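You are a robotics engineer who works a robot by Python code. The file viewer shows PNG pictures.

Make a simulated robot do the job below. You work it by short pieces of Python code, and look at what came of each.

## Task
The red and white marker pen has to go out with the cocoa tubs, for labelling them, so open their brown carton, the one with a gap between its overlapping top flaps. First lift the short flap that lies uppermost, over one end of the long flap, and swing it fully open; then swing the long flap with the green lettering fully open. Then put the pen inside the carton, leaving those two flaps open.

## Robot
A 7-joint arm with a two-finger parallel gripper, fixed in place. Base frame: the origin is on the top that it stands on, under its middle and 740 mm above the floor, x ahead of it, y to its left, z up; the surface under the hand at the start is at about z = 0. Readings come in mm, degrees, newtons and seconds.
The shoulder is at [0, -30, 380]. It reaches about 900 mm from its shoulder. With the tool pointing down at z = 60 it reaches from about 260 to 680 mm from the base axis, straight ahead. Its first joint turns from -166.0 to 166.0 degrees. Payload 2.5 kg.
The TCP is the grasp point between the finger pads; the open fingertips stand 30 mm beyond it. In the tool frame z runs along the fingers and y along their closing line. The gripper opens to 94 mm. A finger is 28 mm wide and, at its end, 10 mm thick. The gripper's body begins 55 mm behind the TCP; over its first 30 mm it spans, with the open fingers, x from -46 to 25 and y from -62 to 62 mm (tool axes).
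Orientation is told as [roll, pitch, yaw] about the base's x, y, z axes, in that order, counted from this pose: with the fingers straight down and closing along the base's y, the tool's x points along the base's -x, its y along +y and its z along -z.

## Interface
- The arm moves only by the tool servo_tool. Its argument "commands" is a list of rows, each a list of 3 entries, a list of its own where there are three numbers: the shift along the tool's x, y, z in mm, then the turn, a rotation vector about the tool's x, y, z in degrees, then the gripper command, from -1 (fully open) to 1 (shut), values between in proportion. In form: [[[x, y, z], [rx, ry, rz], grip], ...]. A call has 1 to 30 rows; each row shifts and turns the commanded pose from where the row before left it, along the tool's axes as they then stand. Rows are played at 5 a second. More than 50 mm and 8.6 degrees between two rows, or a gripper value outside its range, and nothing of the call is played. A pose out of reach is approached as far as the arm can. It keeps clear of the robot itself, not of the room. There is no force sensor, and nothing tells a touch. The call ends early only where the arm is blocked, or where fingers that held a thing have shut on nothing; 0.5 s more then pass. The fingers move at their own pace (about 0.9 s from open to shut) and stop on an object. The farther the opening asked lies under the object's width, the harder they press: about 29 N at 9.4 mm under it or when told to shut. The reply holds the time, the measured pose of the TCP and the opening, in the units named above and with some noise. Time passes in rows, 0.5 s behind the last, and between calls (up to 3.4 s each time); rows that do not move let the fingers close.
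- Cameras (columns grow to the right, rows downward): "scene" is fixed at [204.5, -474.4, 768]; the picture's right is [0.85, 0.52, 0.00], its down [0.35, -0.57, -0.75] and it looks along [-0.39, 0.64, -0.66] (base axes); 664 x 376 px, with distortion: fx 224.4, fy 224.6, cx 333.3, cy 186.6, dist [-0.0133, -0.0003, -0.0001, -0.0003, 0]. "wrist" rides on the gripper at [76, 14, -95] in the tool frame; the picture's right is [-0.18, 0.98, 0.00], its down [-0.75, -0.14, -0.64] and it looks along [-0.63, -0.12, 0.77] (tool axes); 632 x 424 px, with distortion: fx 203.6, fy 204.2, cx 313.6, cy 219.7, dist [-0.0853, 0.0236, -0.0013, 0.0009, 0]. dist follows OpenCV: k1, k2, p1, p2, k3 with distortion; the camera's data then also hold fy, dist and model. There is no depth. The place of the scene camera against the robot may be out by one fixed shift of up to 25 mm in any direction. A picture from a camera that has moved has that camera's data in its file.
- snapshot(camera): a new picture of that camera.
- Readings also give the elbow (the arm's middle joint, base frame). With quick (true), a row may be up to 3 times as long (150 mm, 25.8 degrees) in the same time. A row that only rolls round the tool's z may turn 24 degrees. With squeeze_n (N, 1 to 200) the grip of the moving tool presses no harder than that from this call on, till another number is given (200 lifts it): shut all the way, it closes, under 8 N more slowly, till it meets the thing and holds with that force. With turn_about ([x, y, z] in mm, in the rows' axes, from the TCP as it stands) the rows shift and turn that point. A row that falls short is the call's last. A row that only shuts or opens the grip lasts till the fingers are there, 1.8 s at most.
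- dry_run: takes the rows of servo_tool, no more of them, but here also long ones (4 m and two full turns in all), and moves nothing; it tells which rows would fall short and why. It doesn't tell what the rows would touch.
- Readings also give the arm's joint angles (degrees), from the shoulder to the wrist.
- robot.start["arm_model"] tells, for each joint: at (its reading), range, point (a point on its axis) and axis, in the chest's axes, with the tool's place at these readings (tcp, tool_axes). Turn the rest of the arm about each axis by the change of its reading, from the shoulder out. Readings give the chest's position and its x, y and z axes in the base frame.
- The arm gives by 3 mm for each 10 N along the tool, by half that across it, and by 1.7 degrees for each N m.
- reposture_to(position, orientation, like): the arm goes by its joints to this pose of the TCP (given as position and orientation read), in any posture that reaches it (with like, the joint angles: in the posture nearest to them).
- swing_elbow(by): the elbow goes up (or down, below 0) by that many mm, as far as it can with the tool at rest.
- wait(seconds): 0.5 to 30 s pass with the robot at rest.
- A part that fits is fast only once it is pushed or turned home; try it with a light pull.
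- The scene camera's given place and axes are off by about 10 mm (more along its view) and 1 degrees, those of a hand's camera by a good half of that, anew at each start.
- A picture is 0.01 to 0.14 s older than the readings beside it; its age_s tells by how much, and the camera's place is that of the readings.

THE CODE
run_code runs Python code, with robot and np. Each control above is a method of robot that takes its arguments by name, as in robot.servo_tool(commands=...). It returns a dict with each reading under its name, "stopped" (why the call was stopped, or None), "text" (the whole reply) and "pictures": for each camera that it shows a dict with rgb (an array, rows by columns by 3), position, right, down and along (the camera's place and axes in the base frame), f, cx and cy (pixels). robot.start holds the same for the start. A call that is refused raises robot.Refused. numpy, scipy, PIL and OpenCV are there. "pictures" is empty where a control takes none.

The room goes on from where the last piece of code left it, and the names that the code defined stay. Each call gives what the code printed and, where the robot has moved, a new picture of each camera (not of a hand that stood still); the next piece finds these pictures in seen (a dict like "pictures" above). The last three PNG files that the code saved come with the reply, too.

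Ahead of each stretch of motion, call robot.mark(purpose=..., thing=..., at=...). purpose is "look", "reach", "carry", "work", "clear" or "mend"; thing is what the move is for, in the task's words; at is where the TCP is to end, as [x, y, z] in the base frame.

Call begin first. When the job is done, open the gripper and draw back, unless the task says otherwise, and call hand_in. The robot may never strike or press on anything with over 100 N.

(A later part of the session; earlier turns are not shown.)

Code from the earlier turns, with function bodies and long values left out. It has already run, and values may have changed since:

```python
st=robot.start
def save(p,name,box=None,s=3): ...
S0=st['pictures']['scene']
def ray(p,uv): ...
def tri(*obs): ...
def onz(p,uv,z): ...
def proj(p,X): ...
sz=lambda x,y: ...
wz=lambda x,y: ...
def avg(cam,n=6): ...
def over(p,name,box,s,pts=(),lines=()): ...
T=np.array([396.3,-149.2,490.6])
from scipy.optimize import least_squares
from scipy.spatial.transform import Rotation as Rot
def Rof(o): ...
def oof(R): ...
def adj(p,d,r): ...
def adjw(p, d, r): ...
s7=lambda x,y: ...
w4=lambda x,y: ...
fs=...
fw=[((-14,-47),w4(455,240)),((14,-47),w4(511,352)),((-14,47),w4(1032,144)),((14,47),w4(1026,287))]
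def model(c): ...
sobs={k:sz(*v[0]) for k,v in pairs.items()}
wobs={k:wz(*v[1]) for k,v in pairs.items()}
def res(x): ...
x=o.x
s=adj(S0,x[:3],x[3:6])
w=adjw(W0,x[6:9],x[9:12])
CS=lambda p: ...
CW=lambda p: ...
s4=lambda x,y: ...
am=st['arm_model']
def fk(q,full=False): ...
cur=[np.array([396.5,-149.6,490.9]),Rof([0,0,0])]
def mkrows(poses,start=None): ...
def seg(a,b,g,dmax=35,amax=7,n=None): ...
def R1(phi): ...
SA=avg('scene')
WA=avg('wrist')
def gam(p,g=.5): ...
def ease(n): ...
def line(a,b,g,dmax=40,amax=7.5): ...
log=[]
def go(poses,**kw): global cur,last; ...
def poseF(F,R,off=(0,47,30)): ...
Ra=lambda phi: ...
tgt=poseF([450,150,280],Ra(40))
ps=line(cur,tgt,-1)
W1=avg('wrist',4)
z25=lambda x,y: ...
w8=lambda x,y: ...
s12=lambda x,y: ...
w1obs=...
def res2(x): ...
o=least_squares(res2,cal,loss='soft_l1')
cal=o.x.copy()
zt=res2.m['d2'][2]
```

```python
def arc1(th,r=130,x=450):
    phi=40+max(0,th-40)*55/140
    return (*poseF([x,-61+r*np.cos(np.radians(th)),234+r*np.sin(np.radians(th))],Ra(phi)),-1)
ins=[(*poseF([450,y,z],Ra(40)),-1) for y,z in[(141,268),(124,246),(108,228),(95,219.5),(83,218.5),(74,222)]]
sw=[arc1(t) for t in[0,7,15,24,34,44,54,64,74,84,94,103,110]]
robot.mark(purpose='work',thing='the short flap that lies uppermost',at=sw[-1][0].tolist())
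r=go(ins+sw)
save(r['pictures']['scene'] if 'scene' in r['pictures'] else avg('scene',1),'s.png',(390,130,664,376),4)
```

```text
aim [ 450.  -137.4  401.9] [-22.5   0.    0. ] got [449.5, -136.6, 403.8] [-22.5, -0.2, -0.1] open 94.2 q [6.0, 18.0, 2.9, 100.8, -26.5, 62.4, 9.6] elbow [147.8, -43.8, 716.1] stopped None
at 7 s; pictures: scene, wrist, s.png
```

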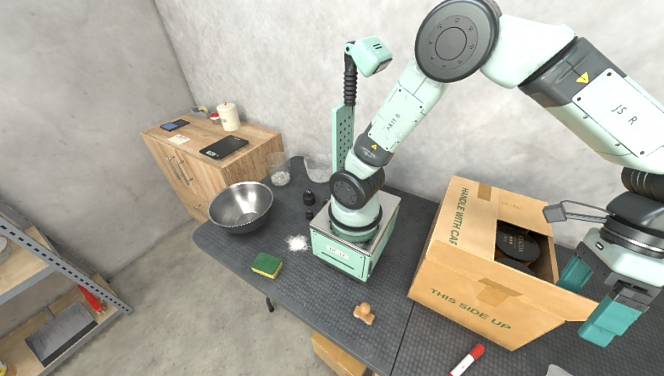

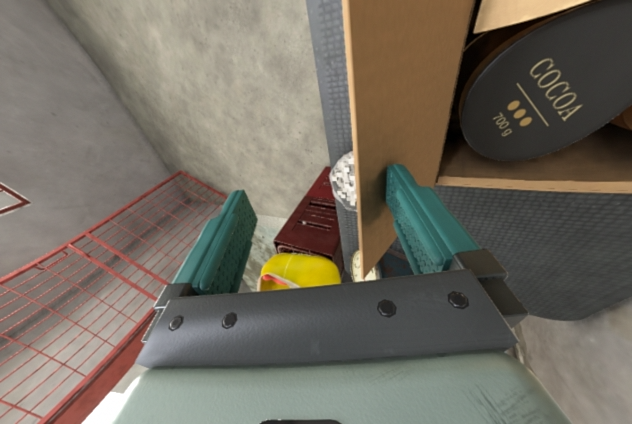

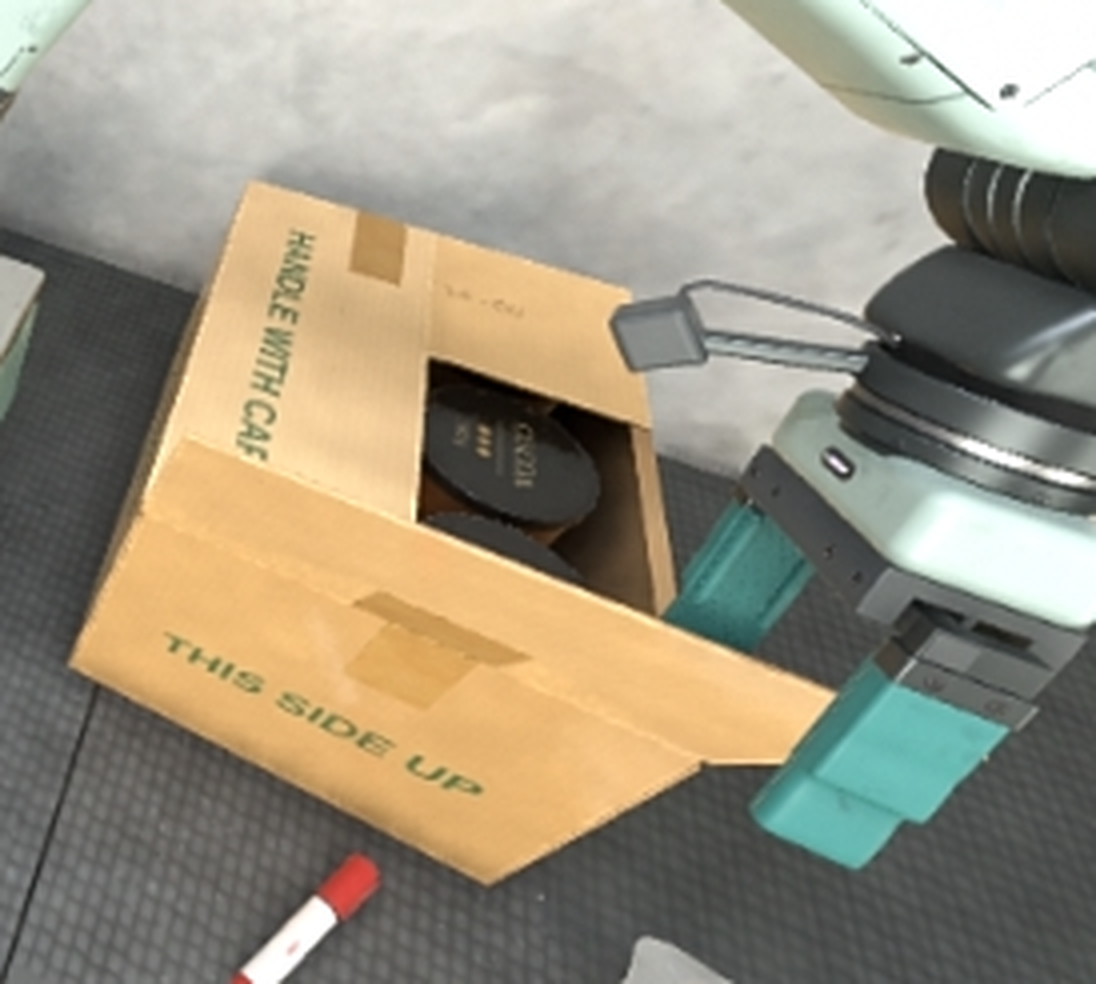

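```python
def flap1(th,L=158):
    e=np.array([0,L*np.cos(np.radians(th)),L*np.sin(np.radians(th))]);a=np.array([225.5,-60,234.]);b=np.array([526.5,-60,234.])
    return [(a,b),(b,b+e),(b+e,a+e),(a+e,a)]
box=[([225.7,-61,0],[527,-61,0]),([225.7,-61,0],[225.7,-61,234]),([527,-61,0],[527,-61,234]),([527,-61,230],[527,354,230]),([225.5,354,232],[527,354,230])]
sw=[arc1(t) for t in[117,126,135,144,150]]
robot.mark(purpose='work',thing='the short flap that lies uppermost',at=sw[-1][0].tolist())
r=go(sw)
S=avg('scene',2);W=avg('wrist',2)
over(CS(S),'s.png',(390,130,664,376),4,lines=box+flap1(150));over(CW(W),'w.png',(150,0,632,300),3,lines=flap1(150)[1:2])
```

```text
aim [ 450.  -216.7  334.3] [-6.8  0.   0. ] got [450.0, -217.6, 335.7] [-7.0, 0.1, -0.1] open 94.2 q [23.0, 25.6, 4.1, 99.4, -10.5, 53.3, -13.1] elbow [178.3, -100.3, 694.6] stopped None
at 8 s; pictures: scene, wrist, s.png, w.png
```

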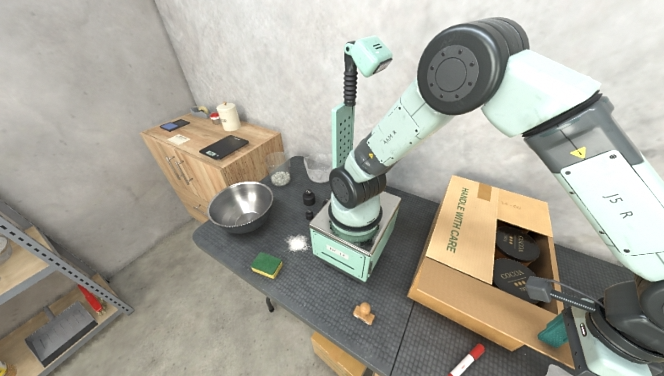

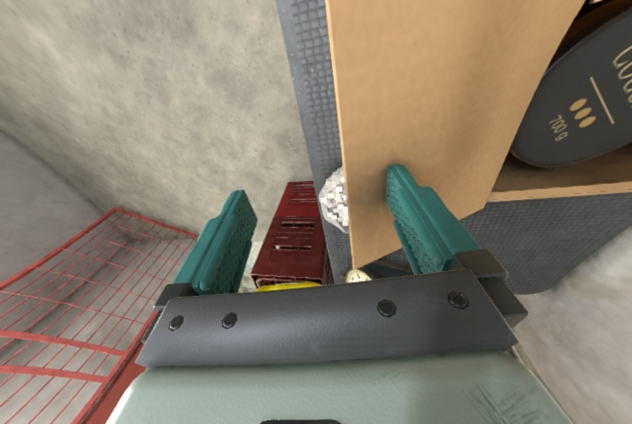

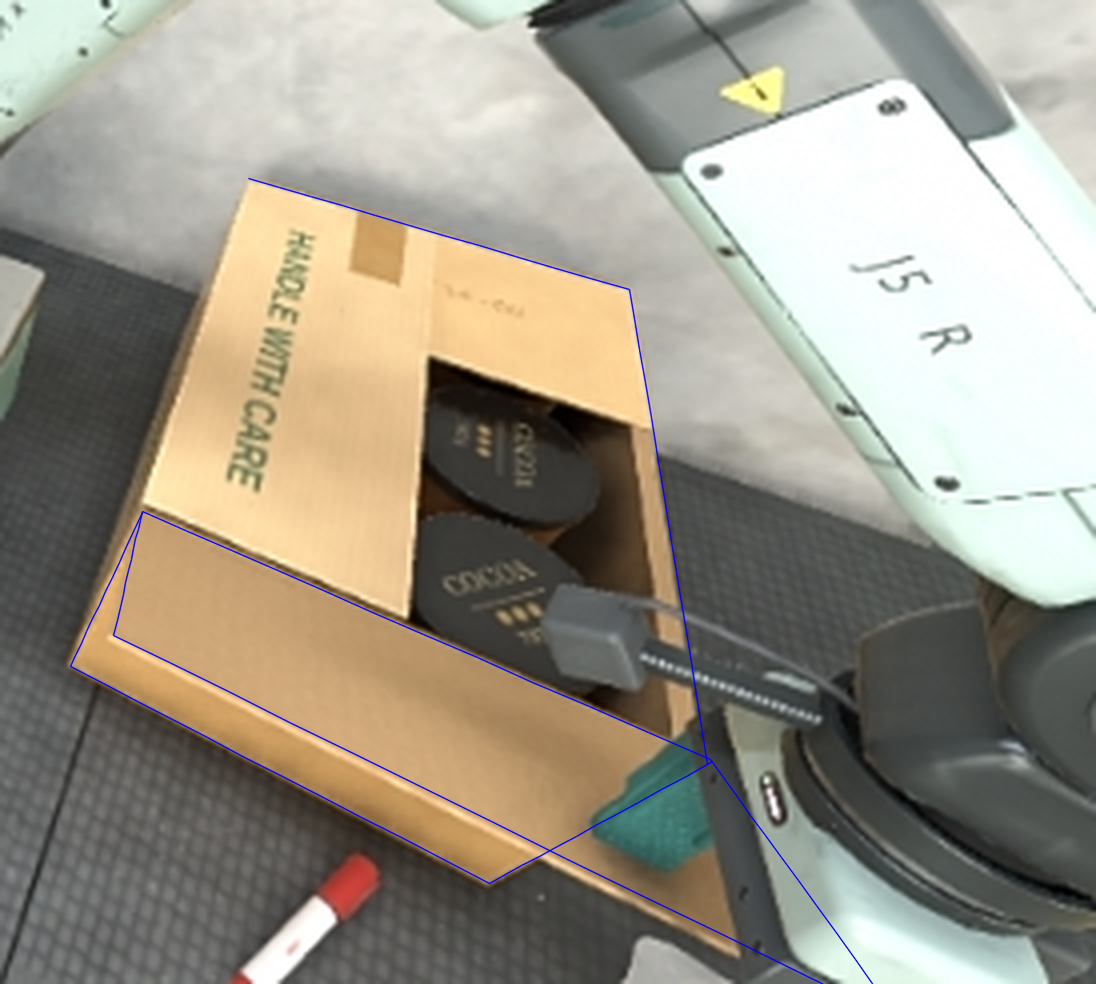

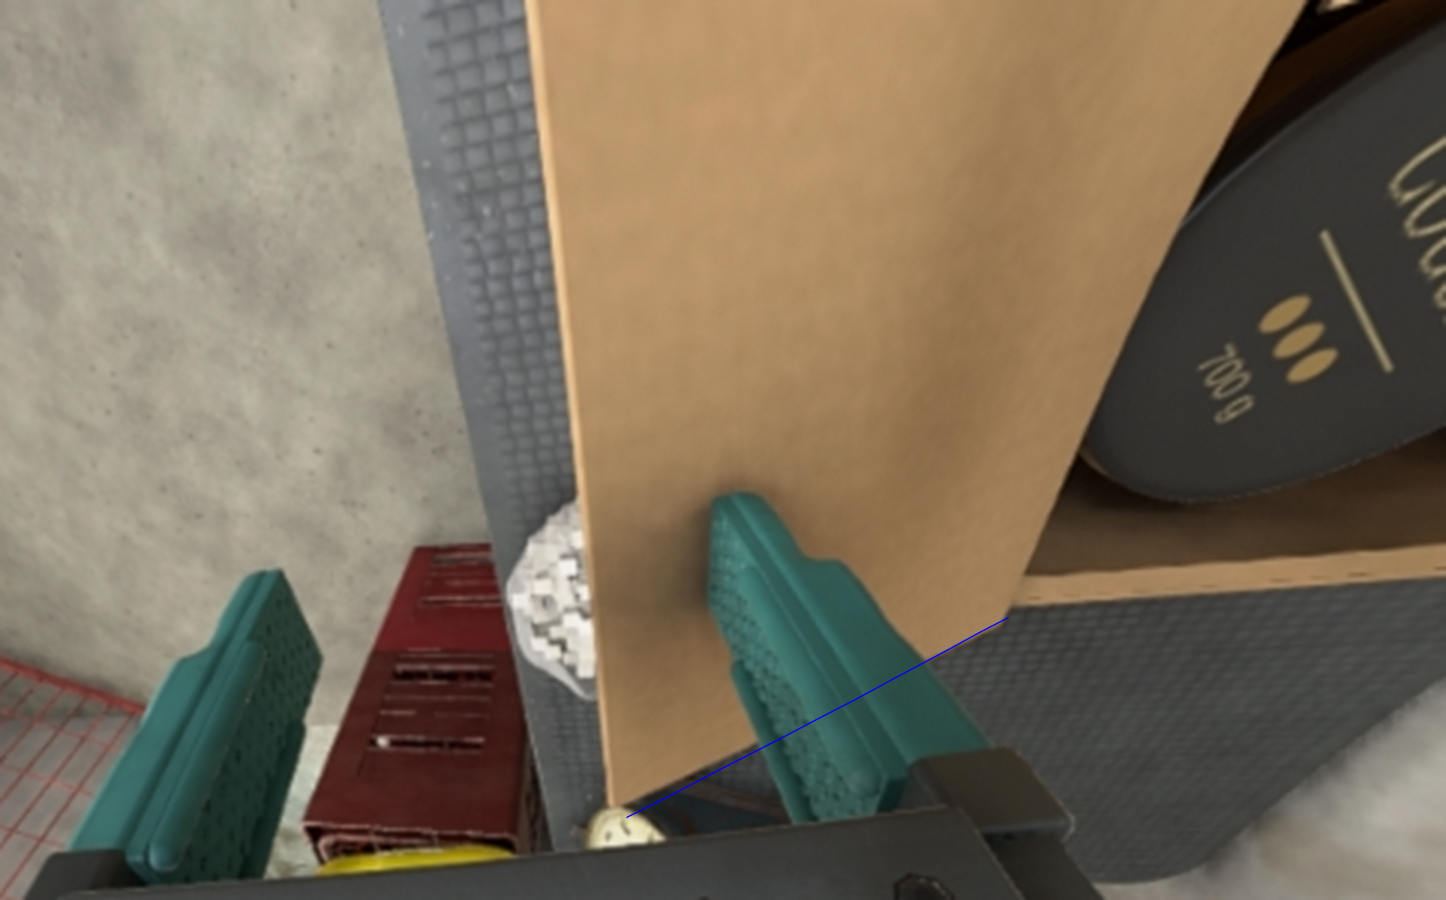

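```python
robot.mark(purpose='work',thing='the short flap that lies uppermost',at=arc1(180)[0].tolist())
for ts in([155,160],[165,170],[175,180]):
    r=go([arc1(t) for t in ts])
    if np.linalg.norm(np.array(r['position'])-cur[0])>4.5 or r['stopped']:break
S=avg('scene',2);W=avg('wrist',2)
over(CS(S),'s.png',(390,130,664,376),4,lines=box+flap1(ts[-1]));over(CW(W),'w.png',(150,0,632,300),3,lines=flap1(ts[-1])[1:2])
```

```text
aim [ 450.  -228.6  310.8] [-2.9  0.   0. ] got [449.6, -229.6, 310.3] [-2.8, -0.2, -0.1] open 94.2 q [26.9, 28.5, 5.5, 99.1, -6.7, 51.4, -17.9] elbow [185.4, -123.4, 680.9] stopped None
aim [ 450.  -236.6  285.7] [1.1 0.  0. ] got [449.9, -237.7, 286.2] [0.7, -0.1, 0.0] open 94.2 q [30.0, 31.9, 6.8, 98.3, -3.8, 50.3, -21.8] elbow [198.1, -140.0, 672.6] stopped None
aim [ 450.  -240.4  259.8] [5. 0. 0.] got [449.8, -239.3, 260.3] [4.9, 0.1, 0.0] open 94.2 q [33.0, 35.4, 8.5, 97.5, -0.8, 49.6, -25.4] elbow [209.7, -154.1, 658.0] stopped None
at 11 s; pictures: scene, wrist, s.png, w.png
```

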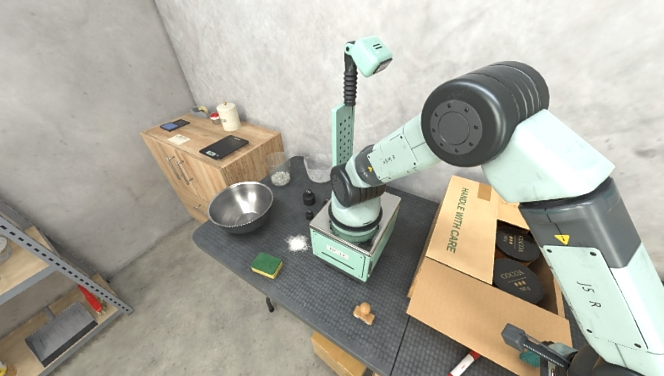

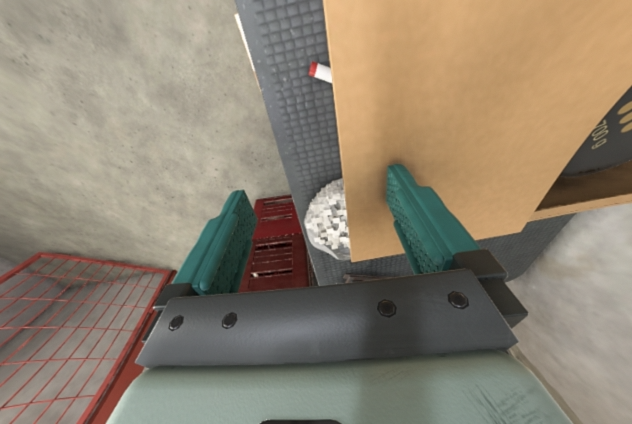

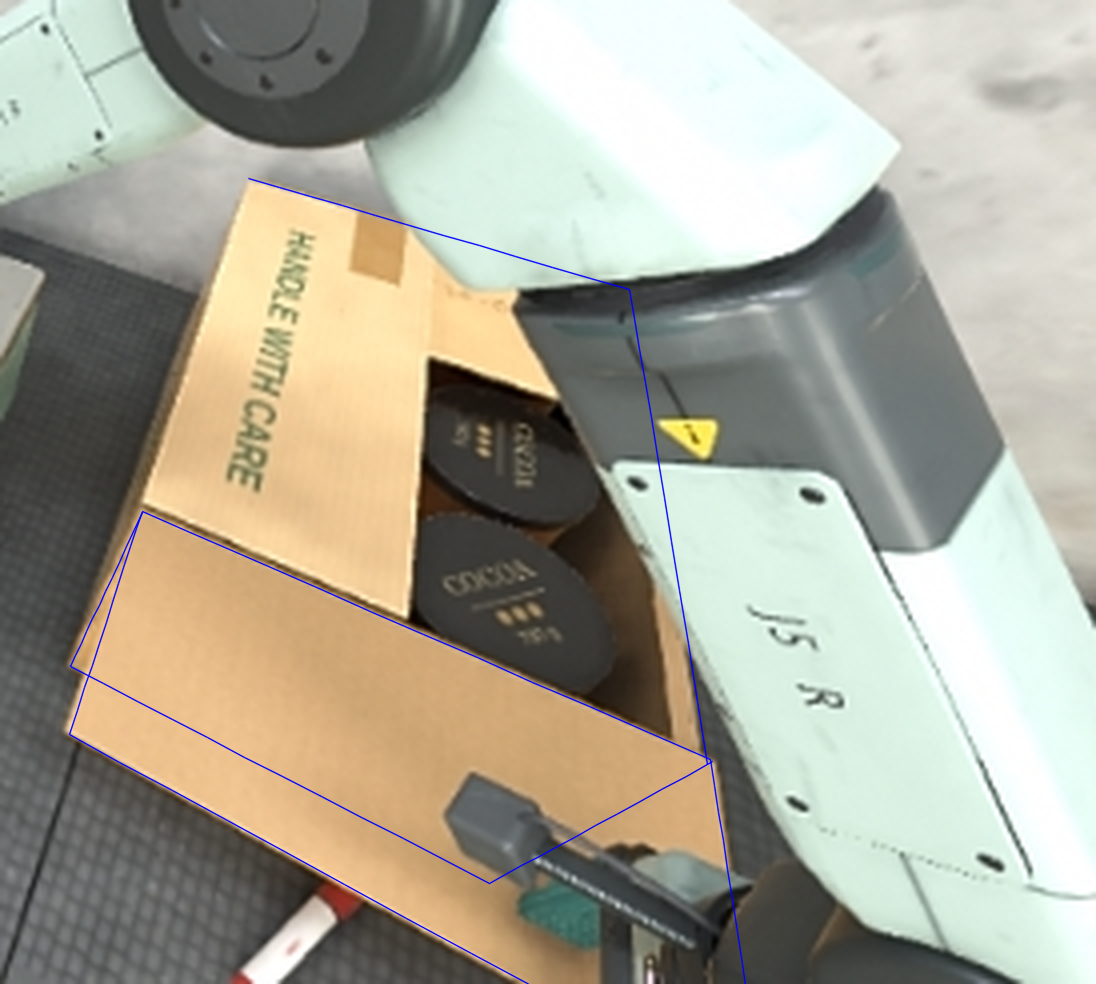

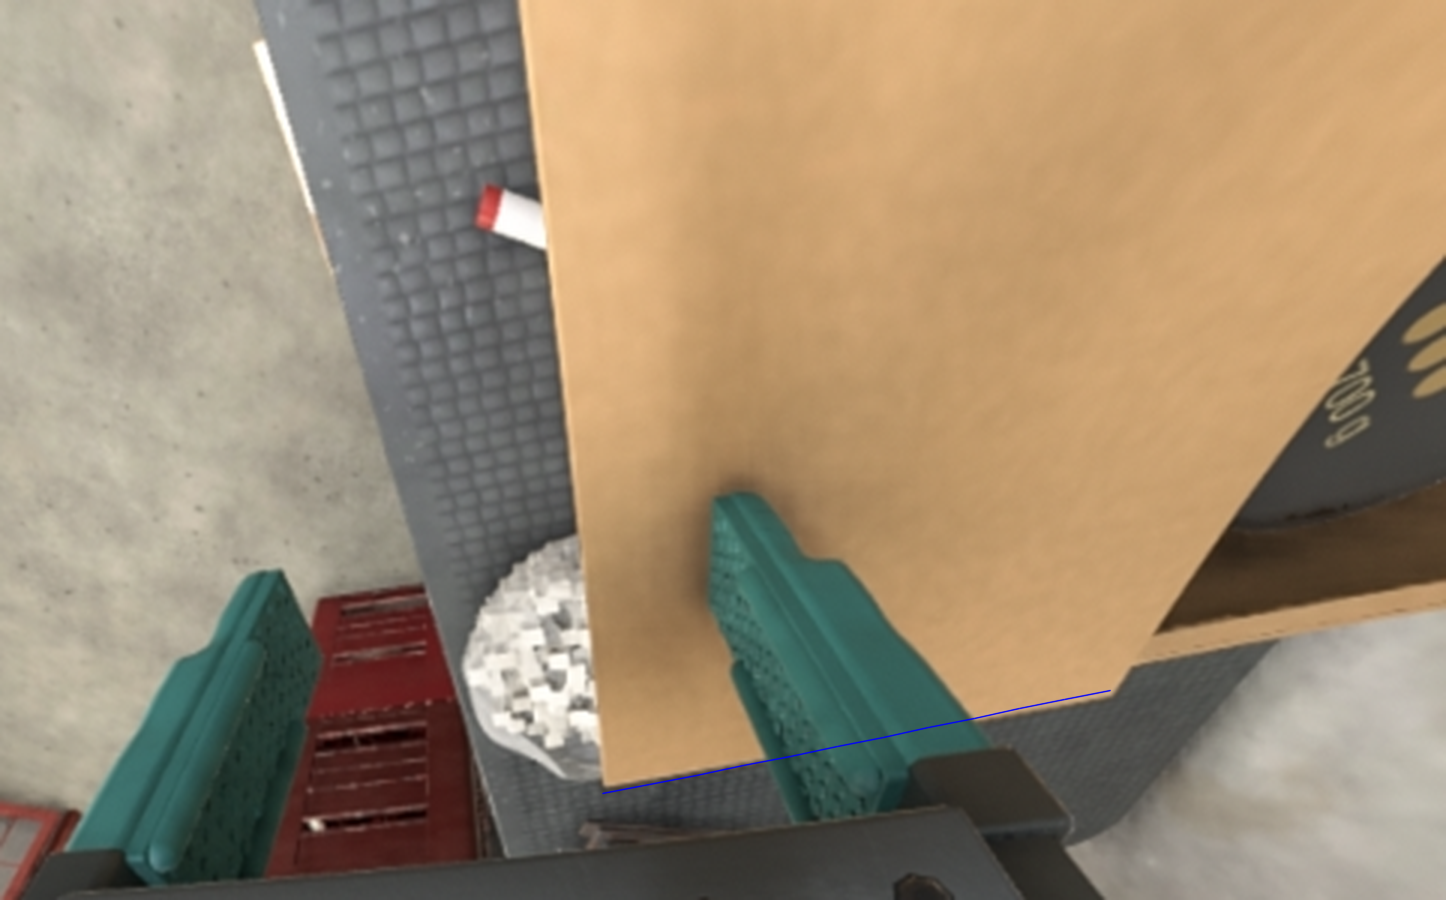

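```python
tgt=[np.array([448,-228,400.]),Rof([0,6,18])]
robot.mark(purpose='clear',thing='the short flap that lies uppermost',at=tgt[0].tolist())
r=go(line(cur,tgt,-1,dmax=30))
S=avg('scene',2);W=avg('wrist',2)
over(CS(S),'s.png',(390,130,664,376),4,lines=[flap1(t)[2] for t in(180,165,150,135,120)])
save(S,'s2.png',(295,150,455,300),7)
```

```text
aim [ 448. -228.  400.] [ 0.  6. 18.] got [448.2, -227.6, 399.9] [-0.1, 6.1, 17.9] open 94.2 q [29.2, 25.9, 10.1, 86.6, -8.6, 72.8, -35.0] elbow [168.1, -119.3, 694.3] stopped None
at 12 s; pictures: scene, wrist, s.png, s2.png
```

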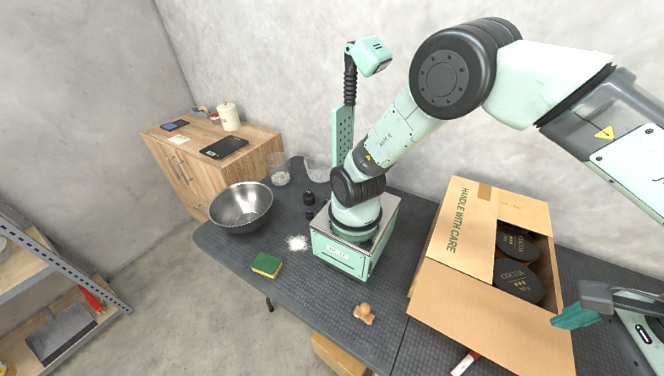

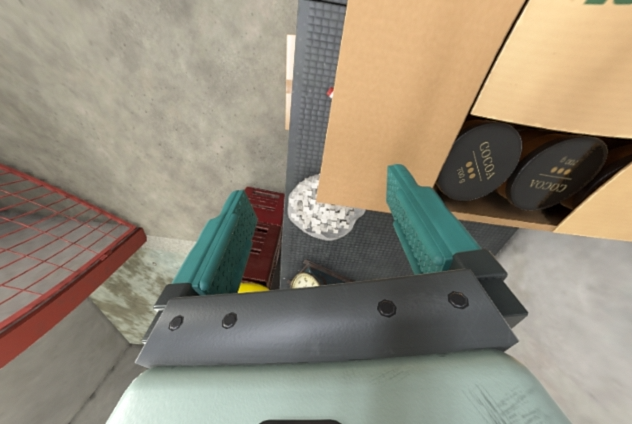

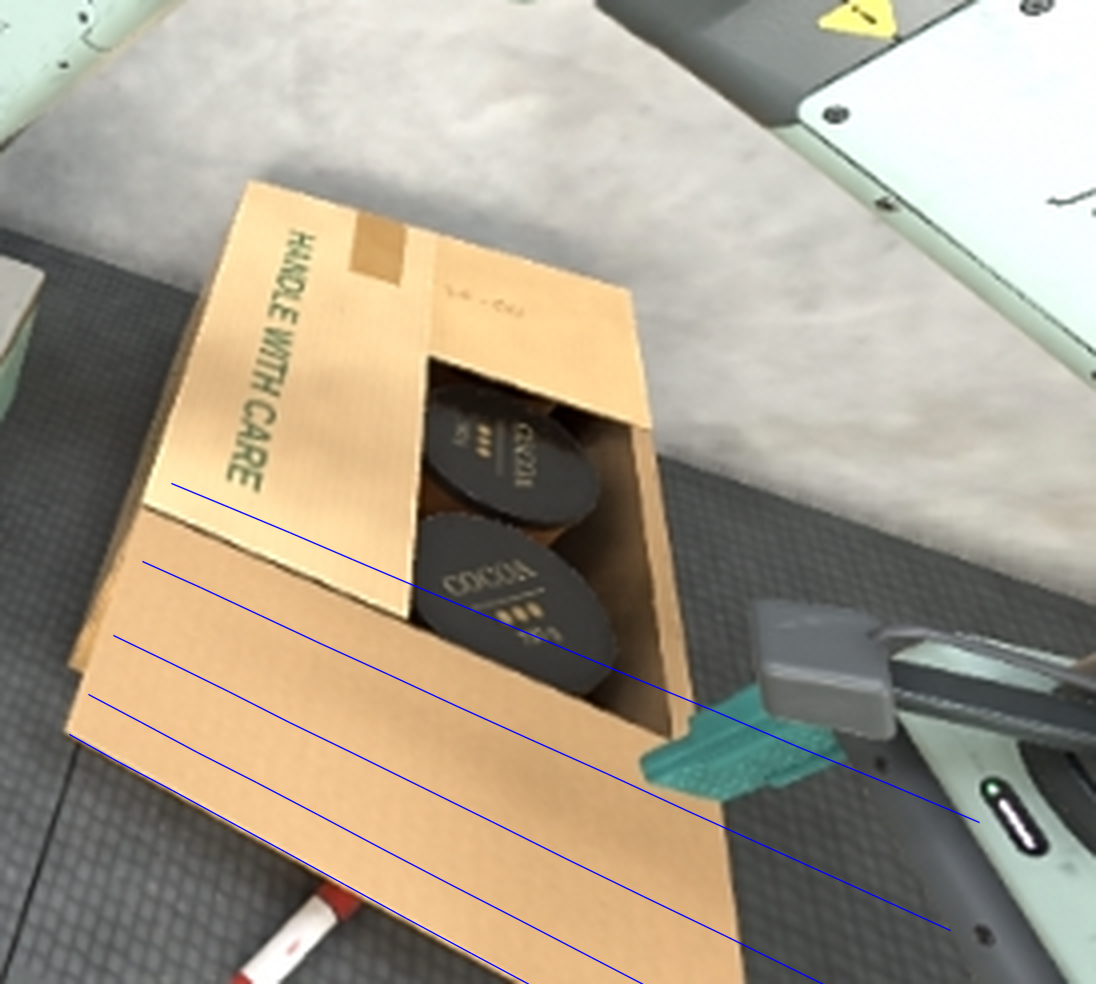

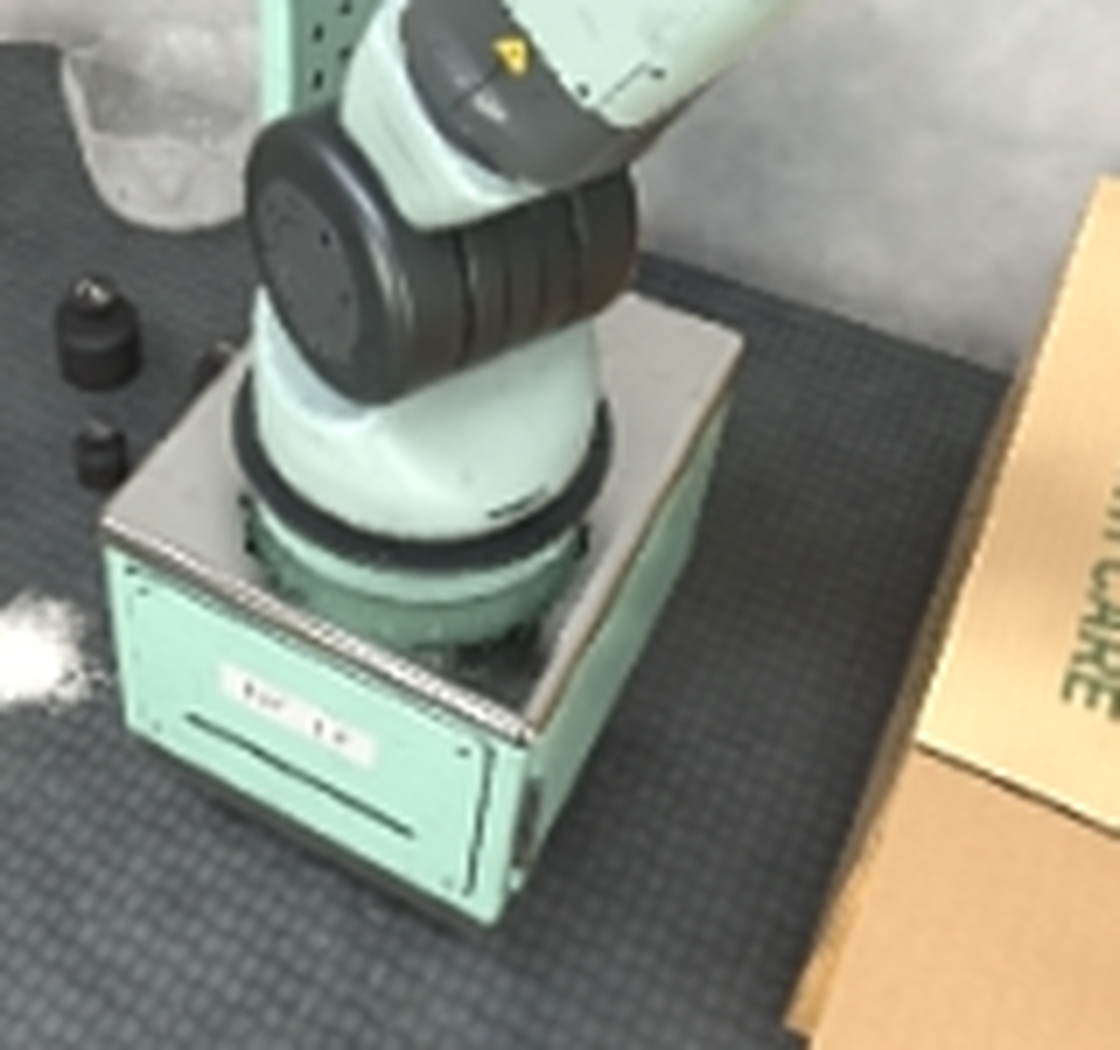

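```python
Sc=CS(S);q7=lambda x,y:(295+x/7-.5,150+y/7-.5)
pp=[(233,420),(255,485),(300,532),(430,572),(520,552),(580,500),(611,430)]
for z in(260,270,280,290,300):
    P=np.array([onz(Sc,q7(*a),z)[:2] for a in pp]);o=least_squares(lambda c:np.linalg.norm(P-c[:2],axis=1)-c[2],[0,-30,80]);print(z,o.x)
for z in(210,220,230):print(z,[onz(Sc,q7(*a),z) for a in[(103,515),(532,728),(743,338)]])
for z in(228,232):print([onz(Sc,q7(*a),z) for a in[(915,745),(1098,178)]])
print([onz(Sc,(390+a/4-.5,130+b/4-.5),232) for a,b in[(411,617),(418,510),(429,357)]])
def Rb(phi): return Rot.from_euler('y',90-phi,degrees=True).as_matrix()@Rof([0,0,90])
print(Rb(40))
OB=(0,-47,30)
def arc2(th,r=130):
    phi=40+max(0,th-40)*20/120; y=150+max(0,th-40)*30/120
    return (*poseF([225+r*np.cos(np.radians(th)),y,230+r*np.sin(np.radians(th))],Rb(phi),OB),-1)
tgt=poseF([435,150,275],Rb(40),OB)
print(robot.dry_run(commands=mkrows([(*tgt,-1),(*poseF([365,150,217],Rb(40),OB),-1)]+[arc2(t) for t in range(0,161,10)]))['text'])
```

```text
260 [ -3.5 -20.7  81.5]
270 [  0.4 -29.4  79.8]
280 [  4.2 -38.   78.2]
290 [  8.1 -46.7  76.6]
300 [ 11.9 -55.3  75. ]
210 [array([-120.4, -102.3,  210. ]), array([  92.4, -106. ,  210. ]), array([ 94. , 154.2, 210. ])]
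220 [array([-114.8, -108.7,  220. ]), array([  94.2, -112.3,  220. ]), array([ 95.7, 143.2, 220. ])]
230 [array([-109.2, -115. ,  230. ]), array([  96. , -118.7,  230. ]), array([ 97.5, 132.1, 230. ])]
[array([225.3, -51.1, 228. ]), array([225.7, 353.6, 228. ])]
[array([225. , -54.1, 232. ]), array([225.5, 347.6, 232. ])]
[array([383.1, -50.4, 232. ]), array([383. ,  32.9, 232. ]), array([383.8, 185.9, 232. ])]
[[-0.  -0.6 -0.8]
 [-1.   0.   0. ]
 [ 0.   0.8 -0.6]]
every row is in reach
at 12 s; pictures: scene, wrist
```

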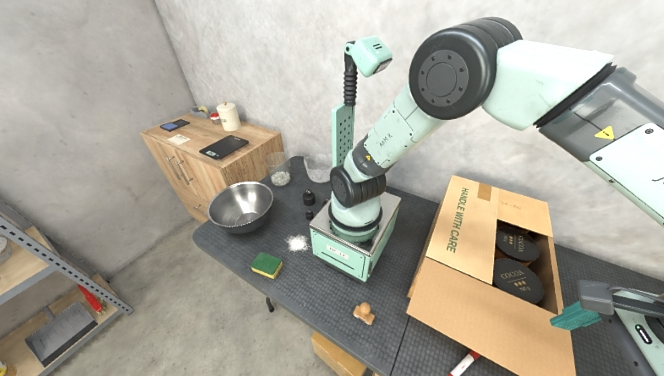

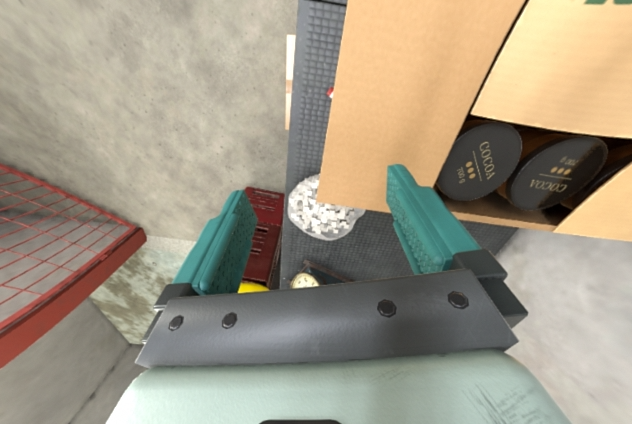

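```python
tgt=poseF([425,110,262],Rb(40),OB)
ps=line(cur,tgt,-1)
print([round((p+R@np.array([0,s_*57,30]))[2]) for p,R,g in ps for s_ in(-1,)])
robot.mark(purpose='reach',thing='the long flap with the green lettering',at=tgt[0].tolist())
r=go(ps)
W=avg('wrist',3)
over(gam(CW(W),.7),'w.png',(0,0,632,424),2,lines=[([383.4,20,232],[383.4,350,232])],pts=[[433.2,148.3,203.7]])
```

```text
[365, 354, 344, 333, 323, 313, 303, 293, 284, 275, 266, 258, 254]
aim [417.8 110.  317.3] [50.  0. 90.] got [415.8, 111.5, 315.8] [50.1, 0.0, 89.8] open 94.2 q [4.7, 53.0, 33.7, 74.4, -4.8, 105.0, -60.4] elbow [310.9, -35.8, 574.8] stopped None
at 15 s; pictures: scene, wrist, w.png
```

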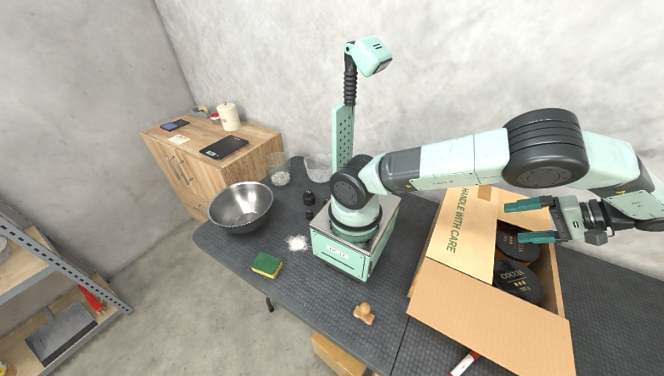

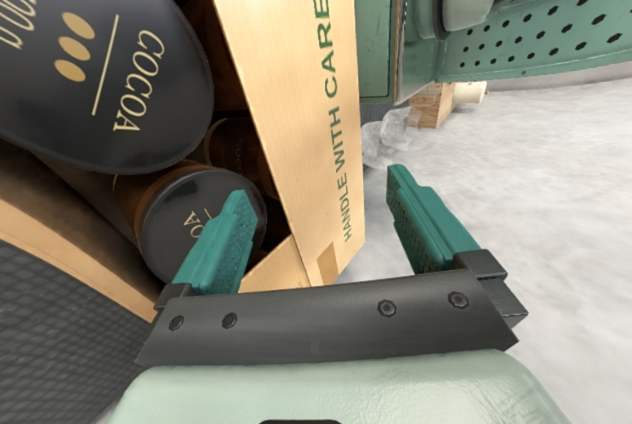

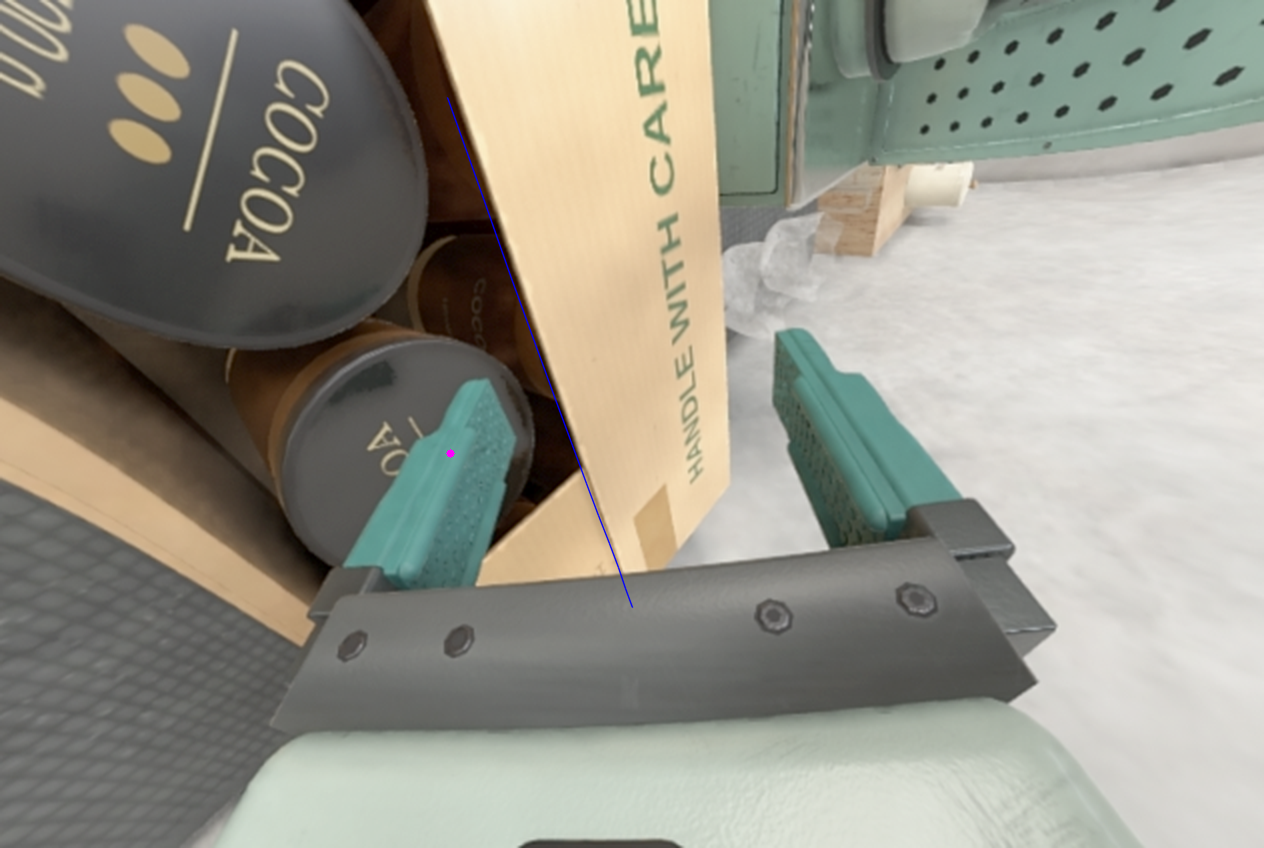

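```python
def sync(n=6):
    global cur
    rs=[robot.snapshot(camera='wrist') for _ in range(n)]
    if 'position' in rs[0]:
        P=np.array([a['position'] for a in rs]);R=Rot.from_matrix([Rof(a['orientation']) for a in rs]).mean().as_matrix()
        print('sync',P.mean(0)-cur[0],P.std(0),oof(R));cur=[P.mean(0),R]
    else: print(rs[0]['text'])
sync()
def arc2(th,r=130):
    phi=40+max(0,th-10)*22/145; y=110+max(0,th-30)*70/125
    if th>10: phi=np.interp(th,[10,60,155],[40,54,62])
    return (*poseF([225+r*np.cos(np.radians(th)),y,231+r*np.sin(np.radians(th))],Rb(phi),OB),-1)
ins=[(*poseF([x_,110,z],Rb(40),OB),-1) for x_,z in[(417,251),(402,232),(389,220),(377,216.5),(367,216.5),(359,220)]]
sw=[arc2(t) for t in[0,7,15,24,34,44,54,64,74,84,94,104,113,120]]
d=robot.dry_run(commands=mkrows(ins+sw+[arc2(t) for t in(130,140,150,157)]))['text'];print(d)
if 'every row' in d:
    robot.mark(purpose='work',thing='the long flap with the green lettering',at=sw[-1][0].tolist())
    r=go(ins+sw)
def flap2(th,L=158):
    e=np.array([L*np.cos(np.radians(th)),0,L*np.sin(np.radians(th))]);a=np.array([225.,-53,231.]);b=np.array([225.,348,231.])
    return [(a,b),(b,b+e),(b+e,a+e),(a+e,a)]
S=avg('scene',2);over(CS(S),'s.png',(300,100,600,376),4,lines=flap2(120)+box)
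```

```text
taken
every row is in reach
aim [135.1 160.4 393.5] [30.9  0.  90. ] got [135.5, 160.0, 393.2] [30.9, 0.1, 89.9] open 94.2 q [10.0, -1.3, 47.7, 130.1, 19.6, 77.0, -61.4] elbow [20.9, -6.9, 745.3] stopped None
at 20 s; pictures: scene, wrist, s.png
```

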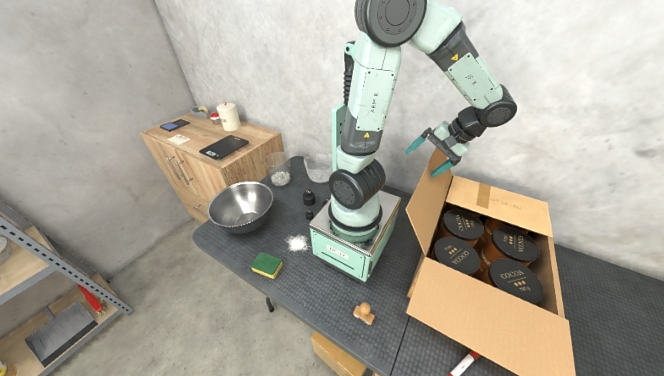

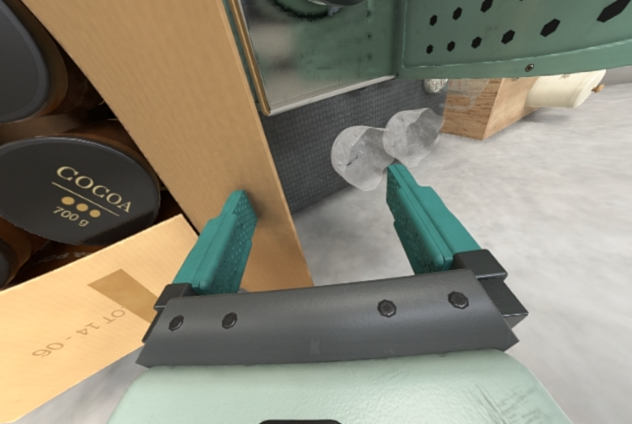

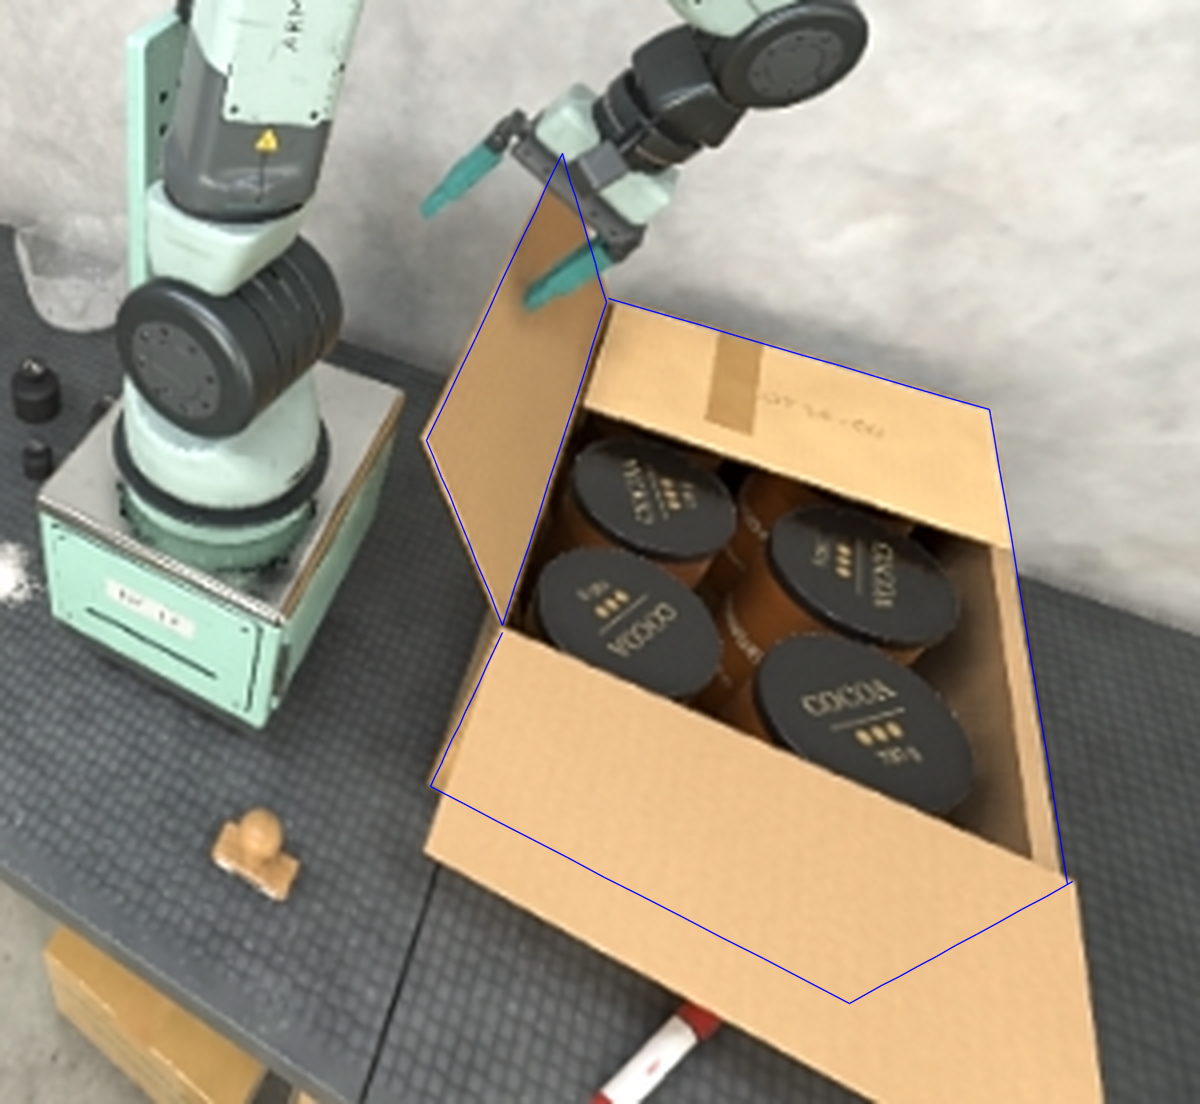

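```python
sw=[arc2(t) for t in[126,135,144,150]]
robot.mark(purpose='work',thing='the long flap with the green lettering',at=sw[-1][0].tolist())
r=go(sw)
S=avg('scene',3);over(CS(S),'s.png',(300,110,480,300),6,lines=flap2(150))
W=avg('wrist',2);save(W,'w.png',(100,0,500,300),3)
```

```text
aim [ 85.4 177.2 344.8] [28.4  0.  90. ] got [85.3, 175.7, 345.7] [28.4, -0.2, 90.0] open 94.2 q [4.5, -0.7, 52.7, 139.6, 24.1, 62.8, -57.3] elbow [17.1, -0.3, 744.4] stopped None
at 21 s; pictures: scene, wrist, s.png, w.png
```

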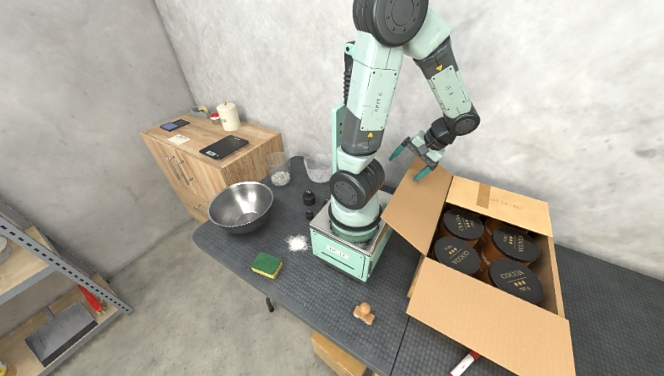

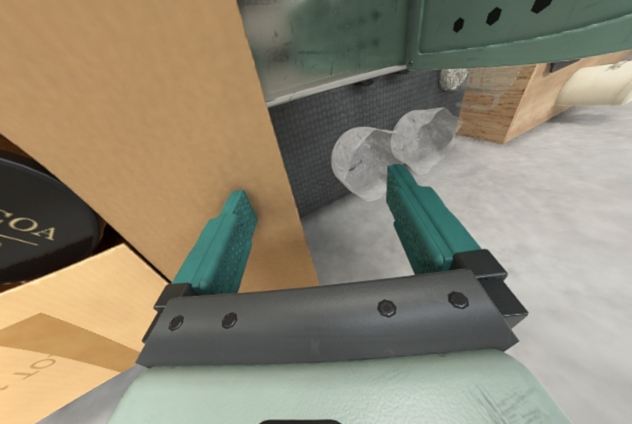

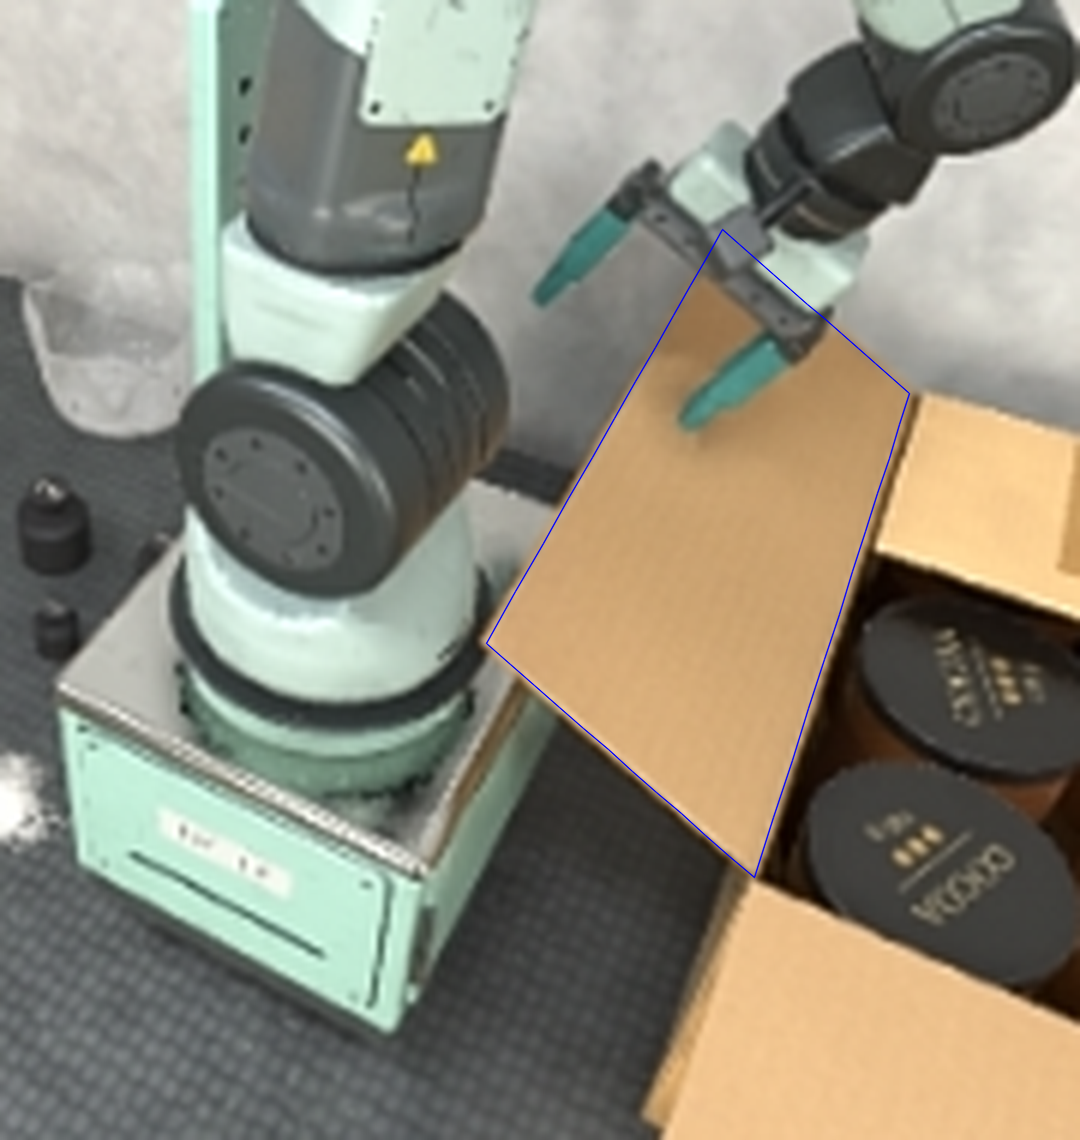

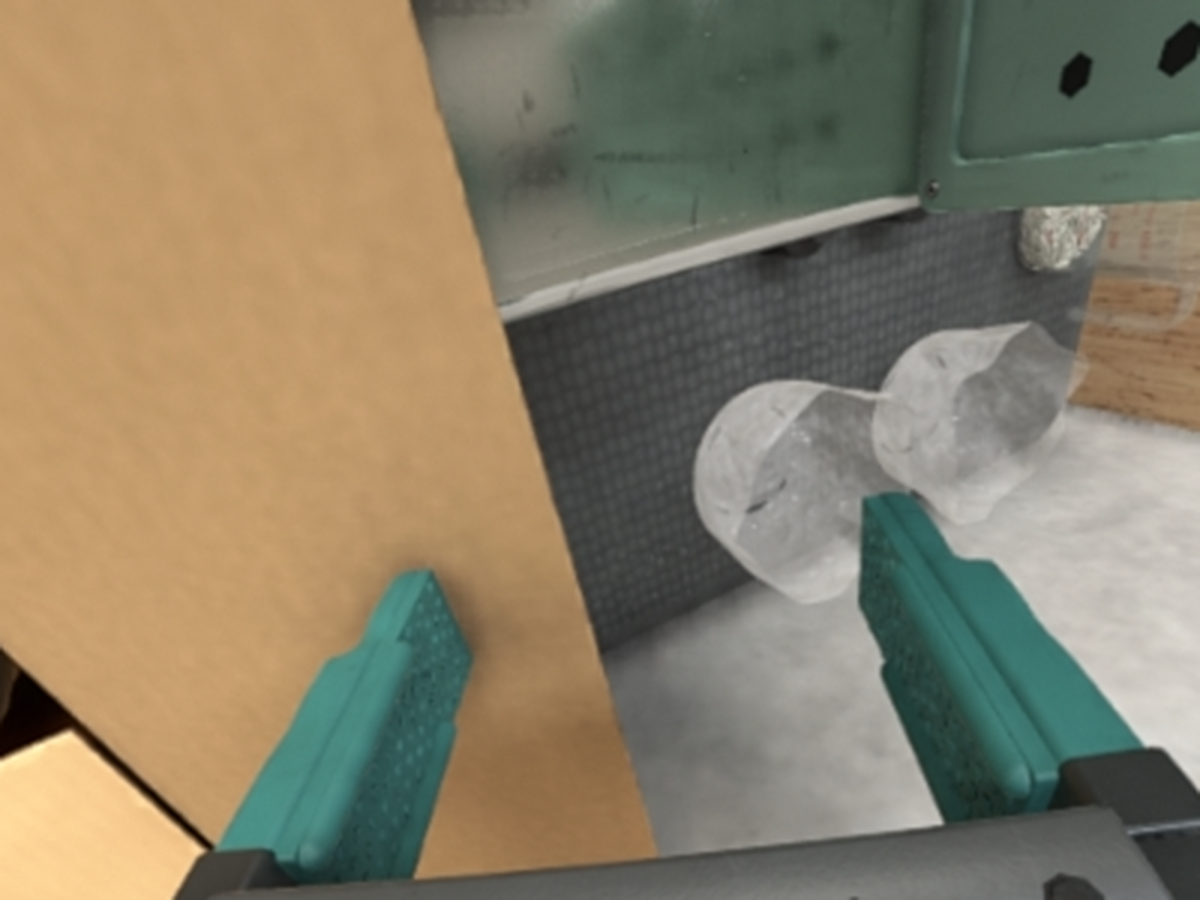

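```python
sw=[arc2(t) for t in[153,156,158]]
print(robot.dry_run(commands=mkrows(sw))['text'])
robot.mark(purpose='work',thing='the long flap with the green lettering',at=sw[-1][0].tolist())
r=go(sw)
S=avg('scene',3);over(CS(S),'s.png',(300,110,600,376),4,lines=flap2(159)+box)
Sc=CS(S)
print([onz(Sc,(300+a/4-.5,100+b/4-.5),204) for a,b in[(655,495),(628,618),(862,572),(862,715)]])
pa=onz(CW(WA),wz(322,447),9.5);pb=onz(CW(WA),wz(112,379),9.5);print(pa,pb,(pa+pb)/2,np.linalg.norm(pa-pb),np.degrees(np.arctan2(*(pa-pb)[1::-1])))
print(np.linalg.norm(onz(CW(WA),wz(190,385),9.5)-onz(CW(WA),wz(179,418),9.5)))
save(WA,'w.png',(275,70,365,130),12)
```

```text
every row is in reach
aim [ 77.1 181.7 328.3] [28.  0. 90.] got [76.0, 180.5, 328.4] [28.2, 0.3, 90.0] open 94.2 q [2.5, 2.7, 54.2, 141.2, 23.3, 57.7, -54.0] elbow [36.9, -2.2, 744.1] stopped None
[array([302.4, 145.8, 204. ]), array([301.4,  17. , 204. ]), array([444.2, 143. , 204. ]), array([443.3,  16.3, 204. ])]
[447.5 -94.3   9.5] [ 384.7 -216.2    9.5] [ 416.1 -155.2    9.5] 137.16215347229266 62.75599707864833
19.93958510150799
at 22 s; pictures: scene, wrist, s.png, w.png
```

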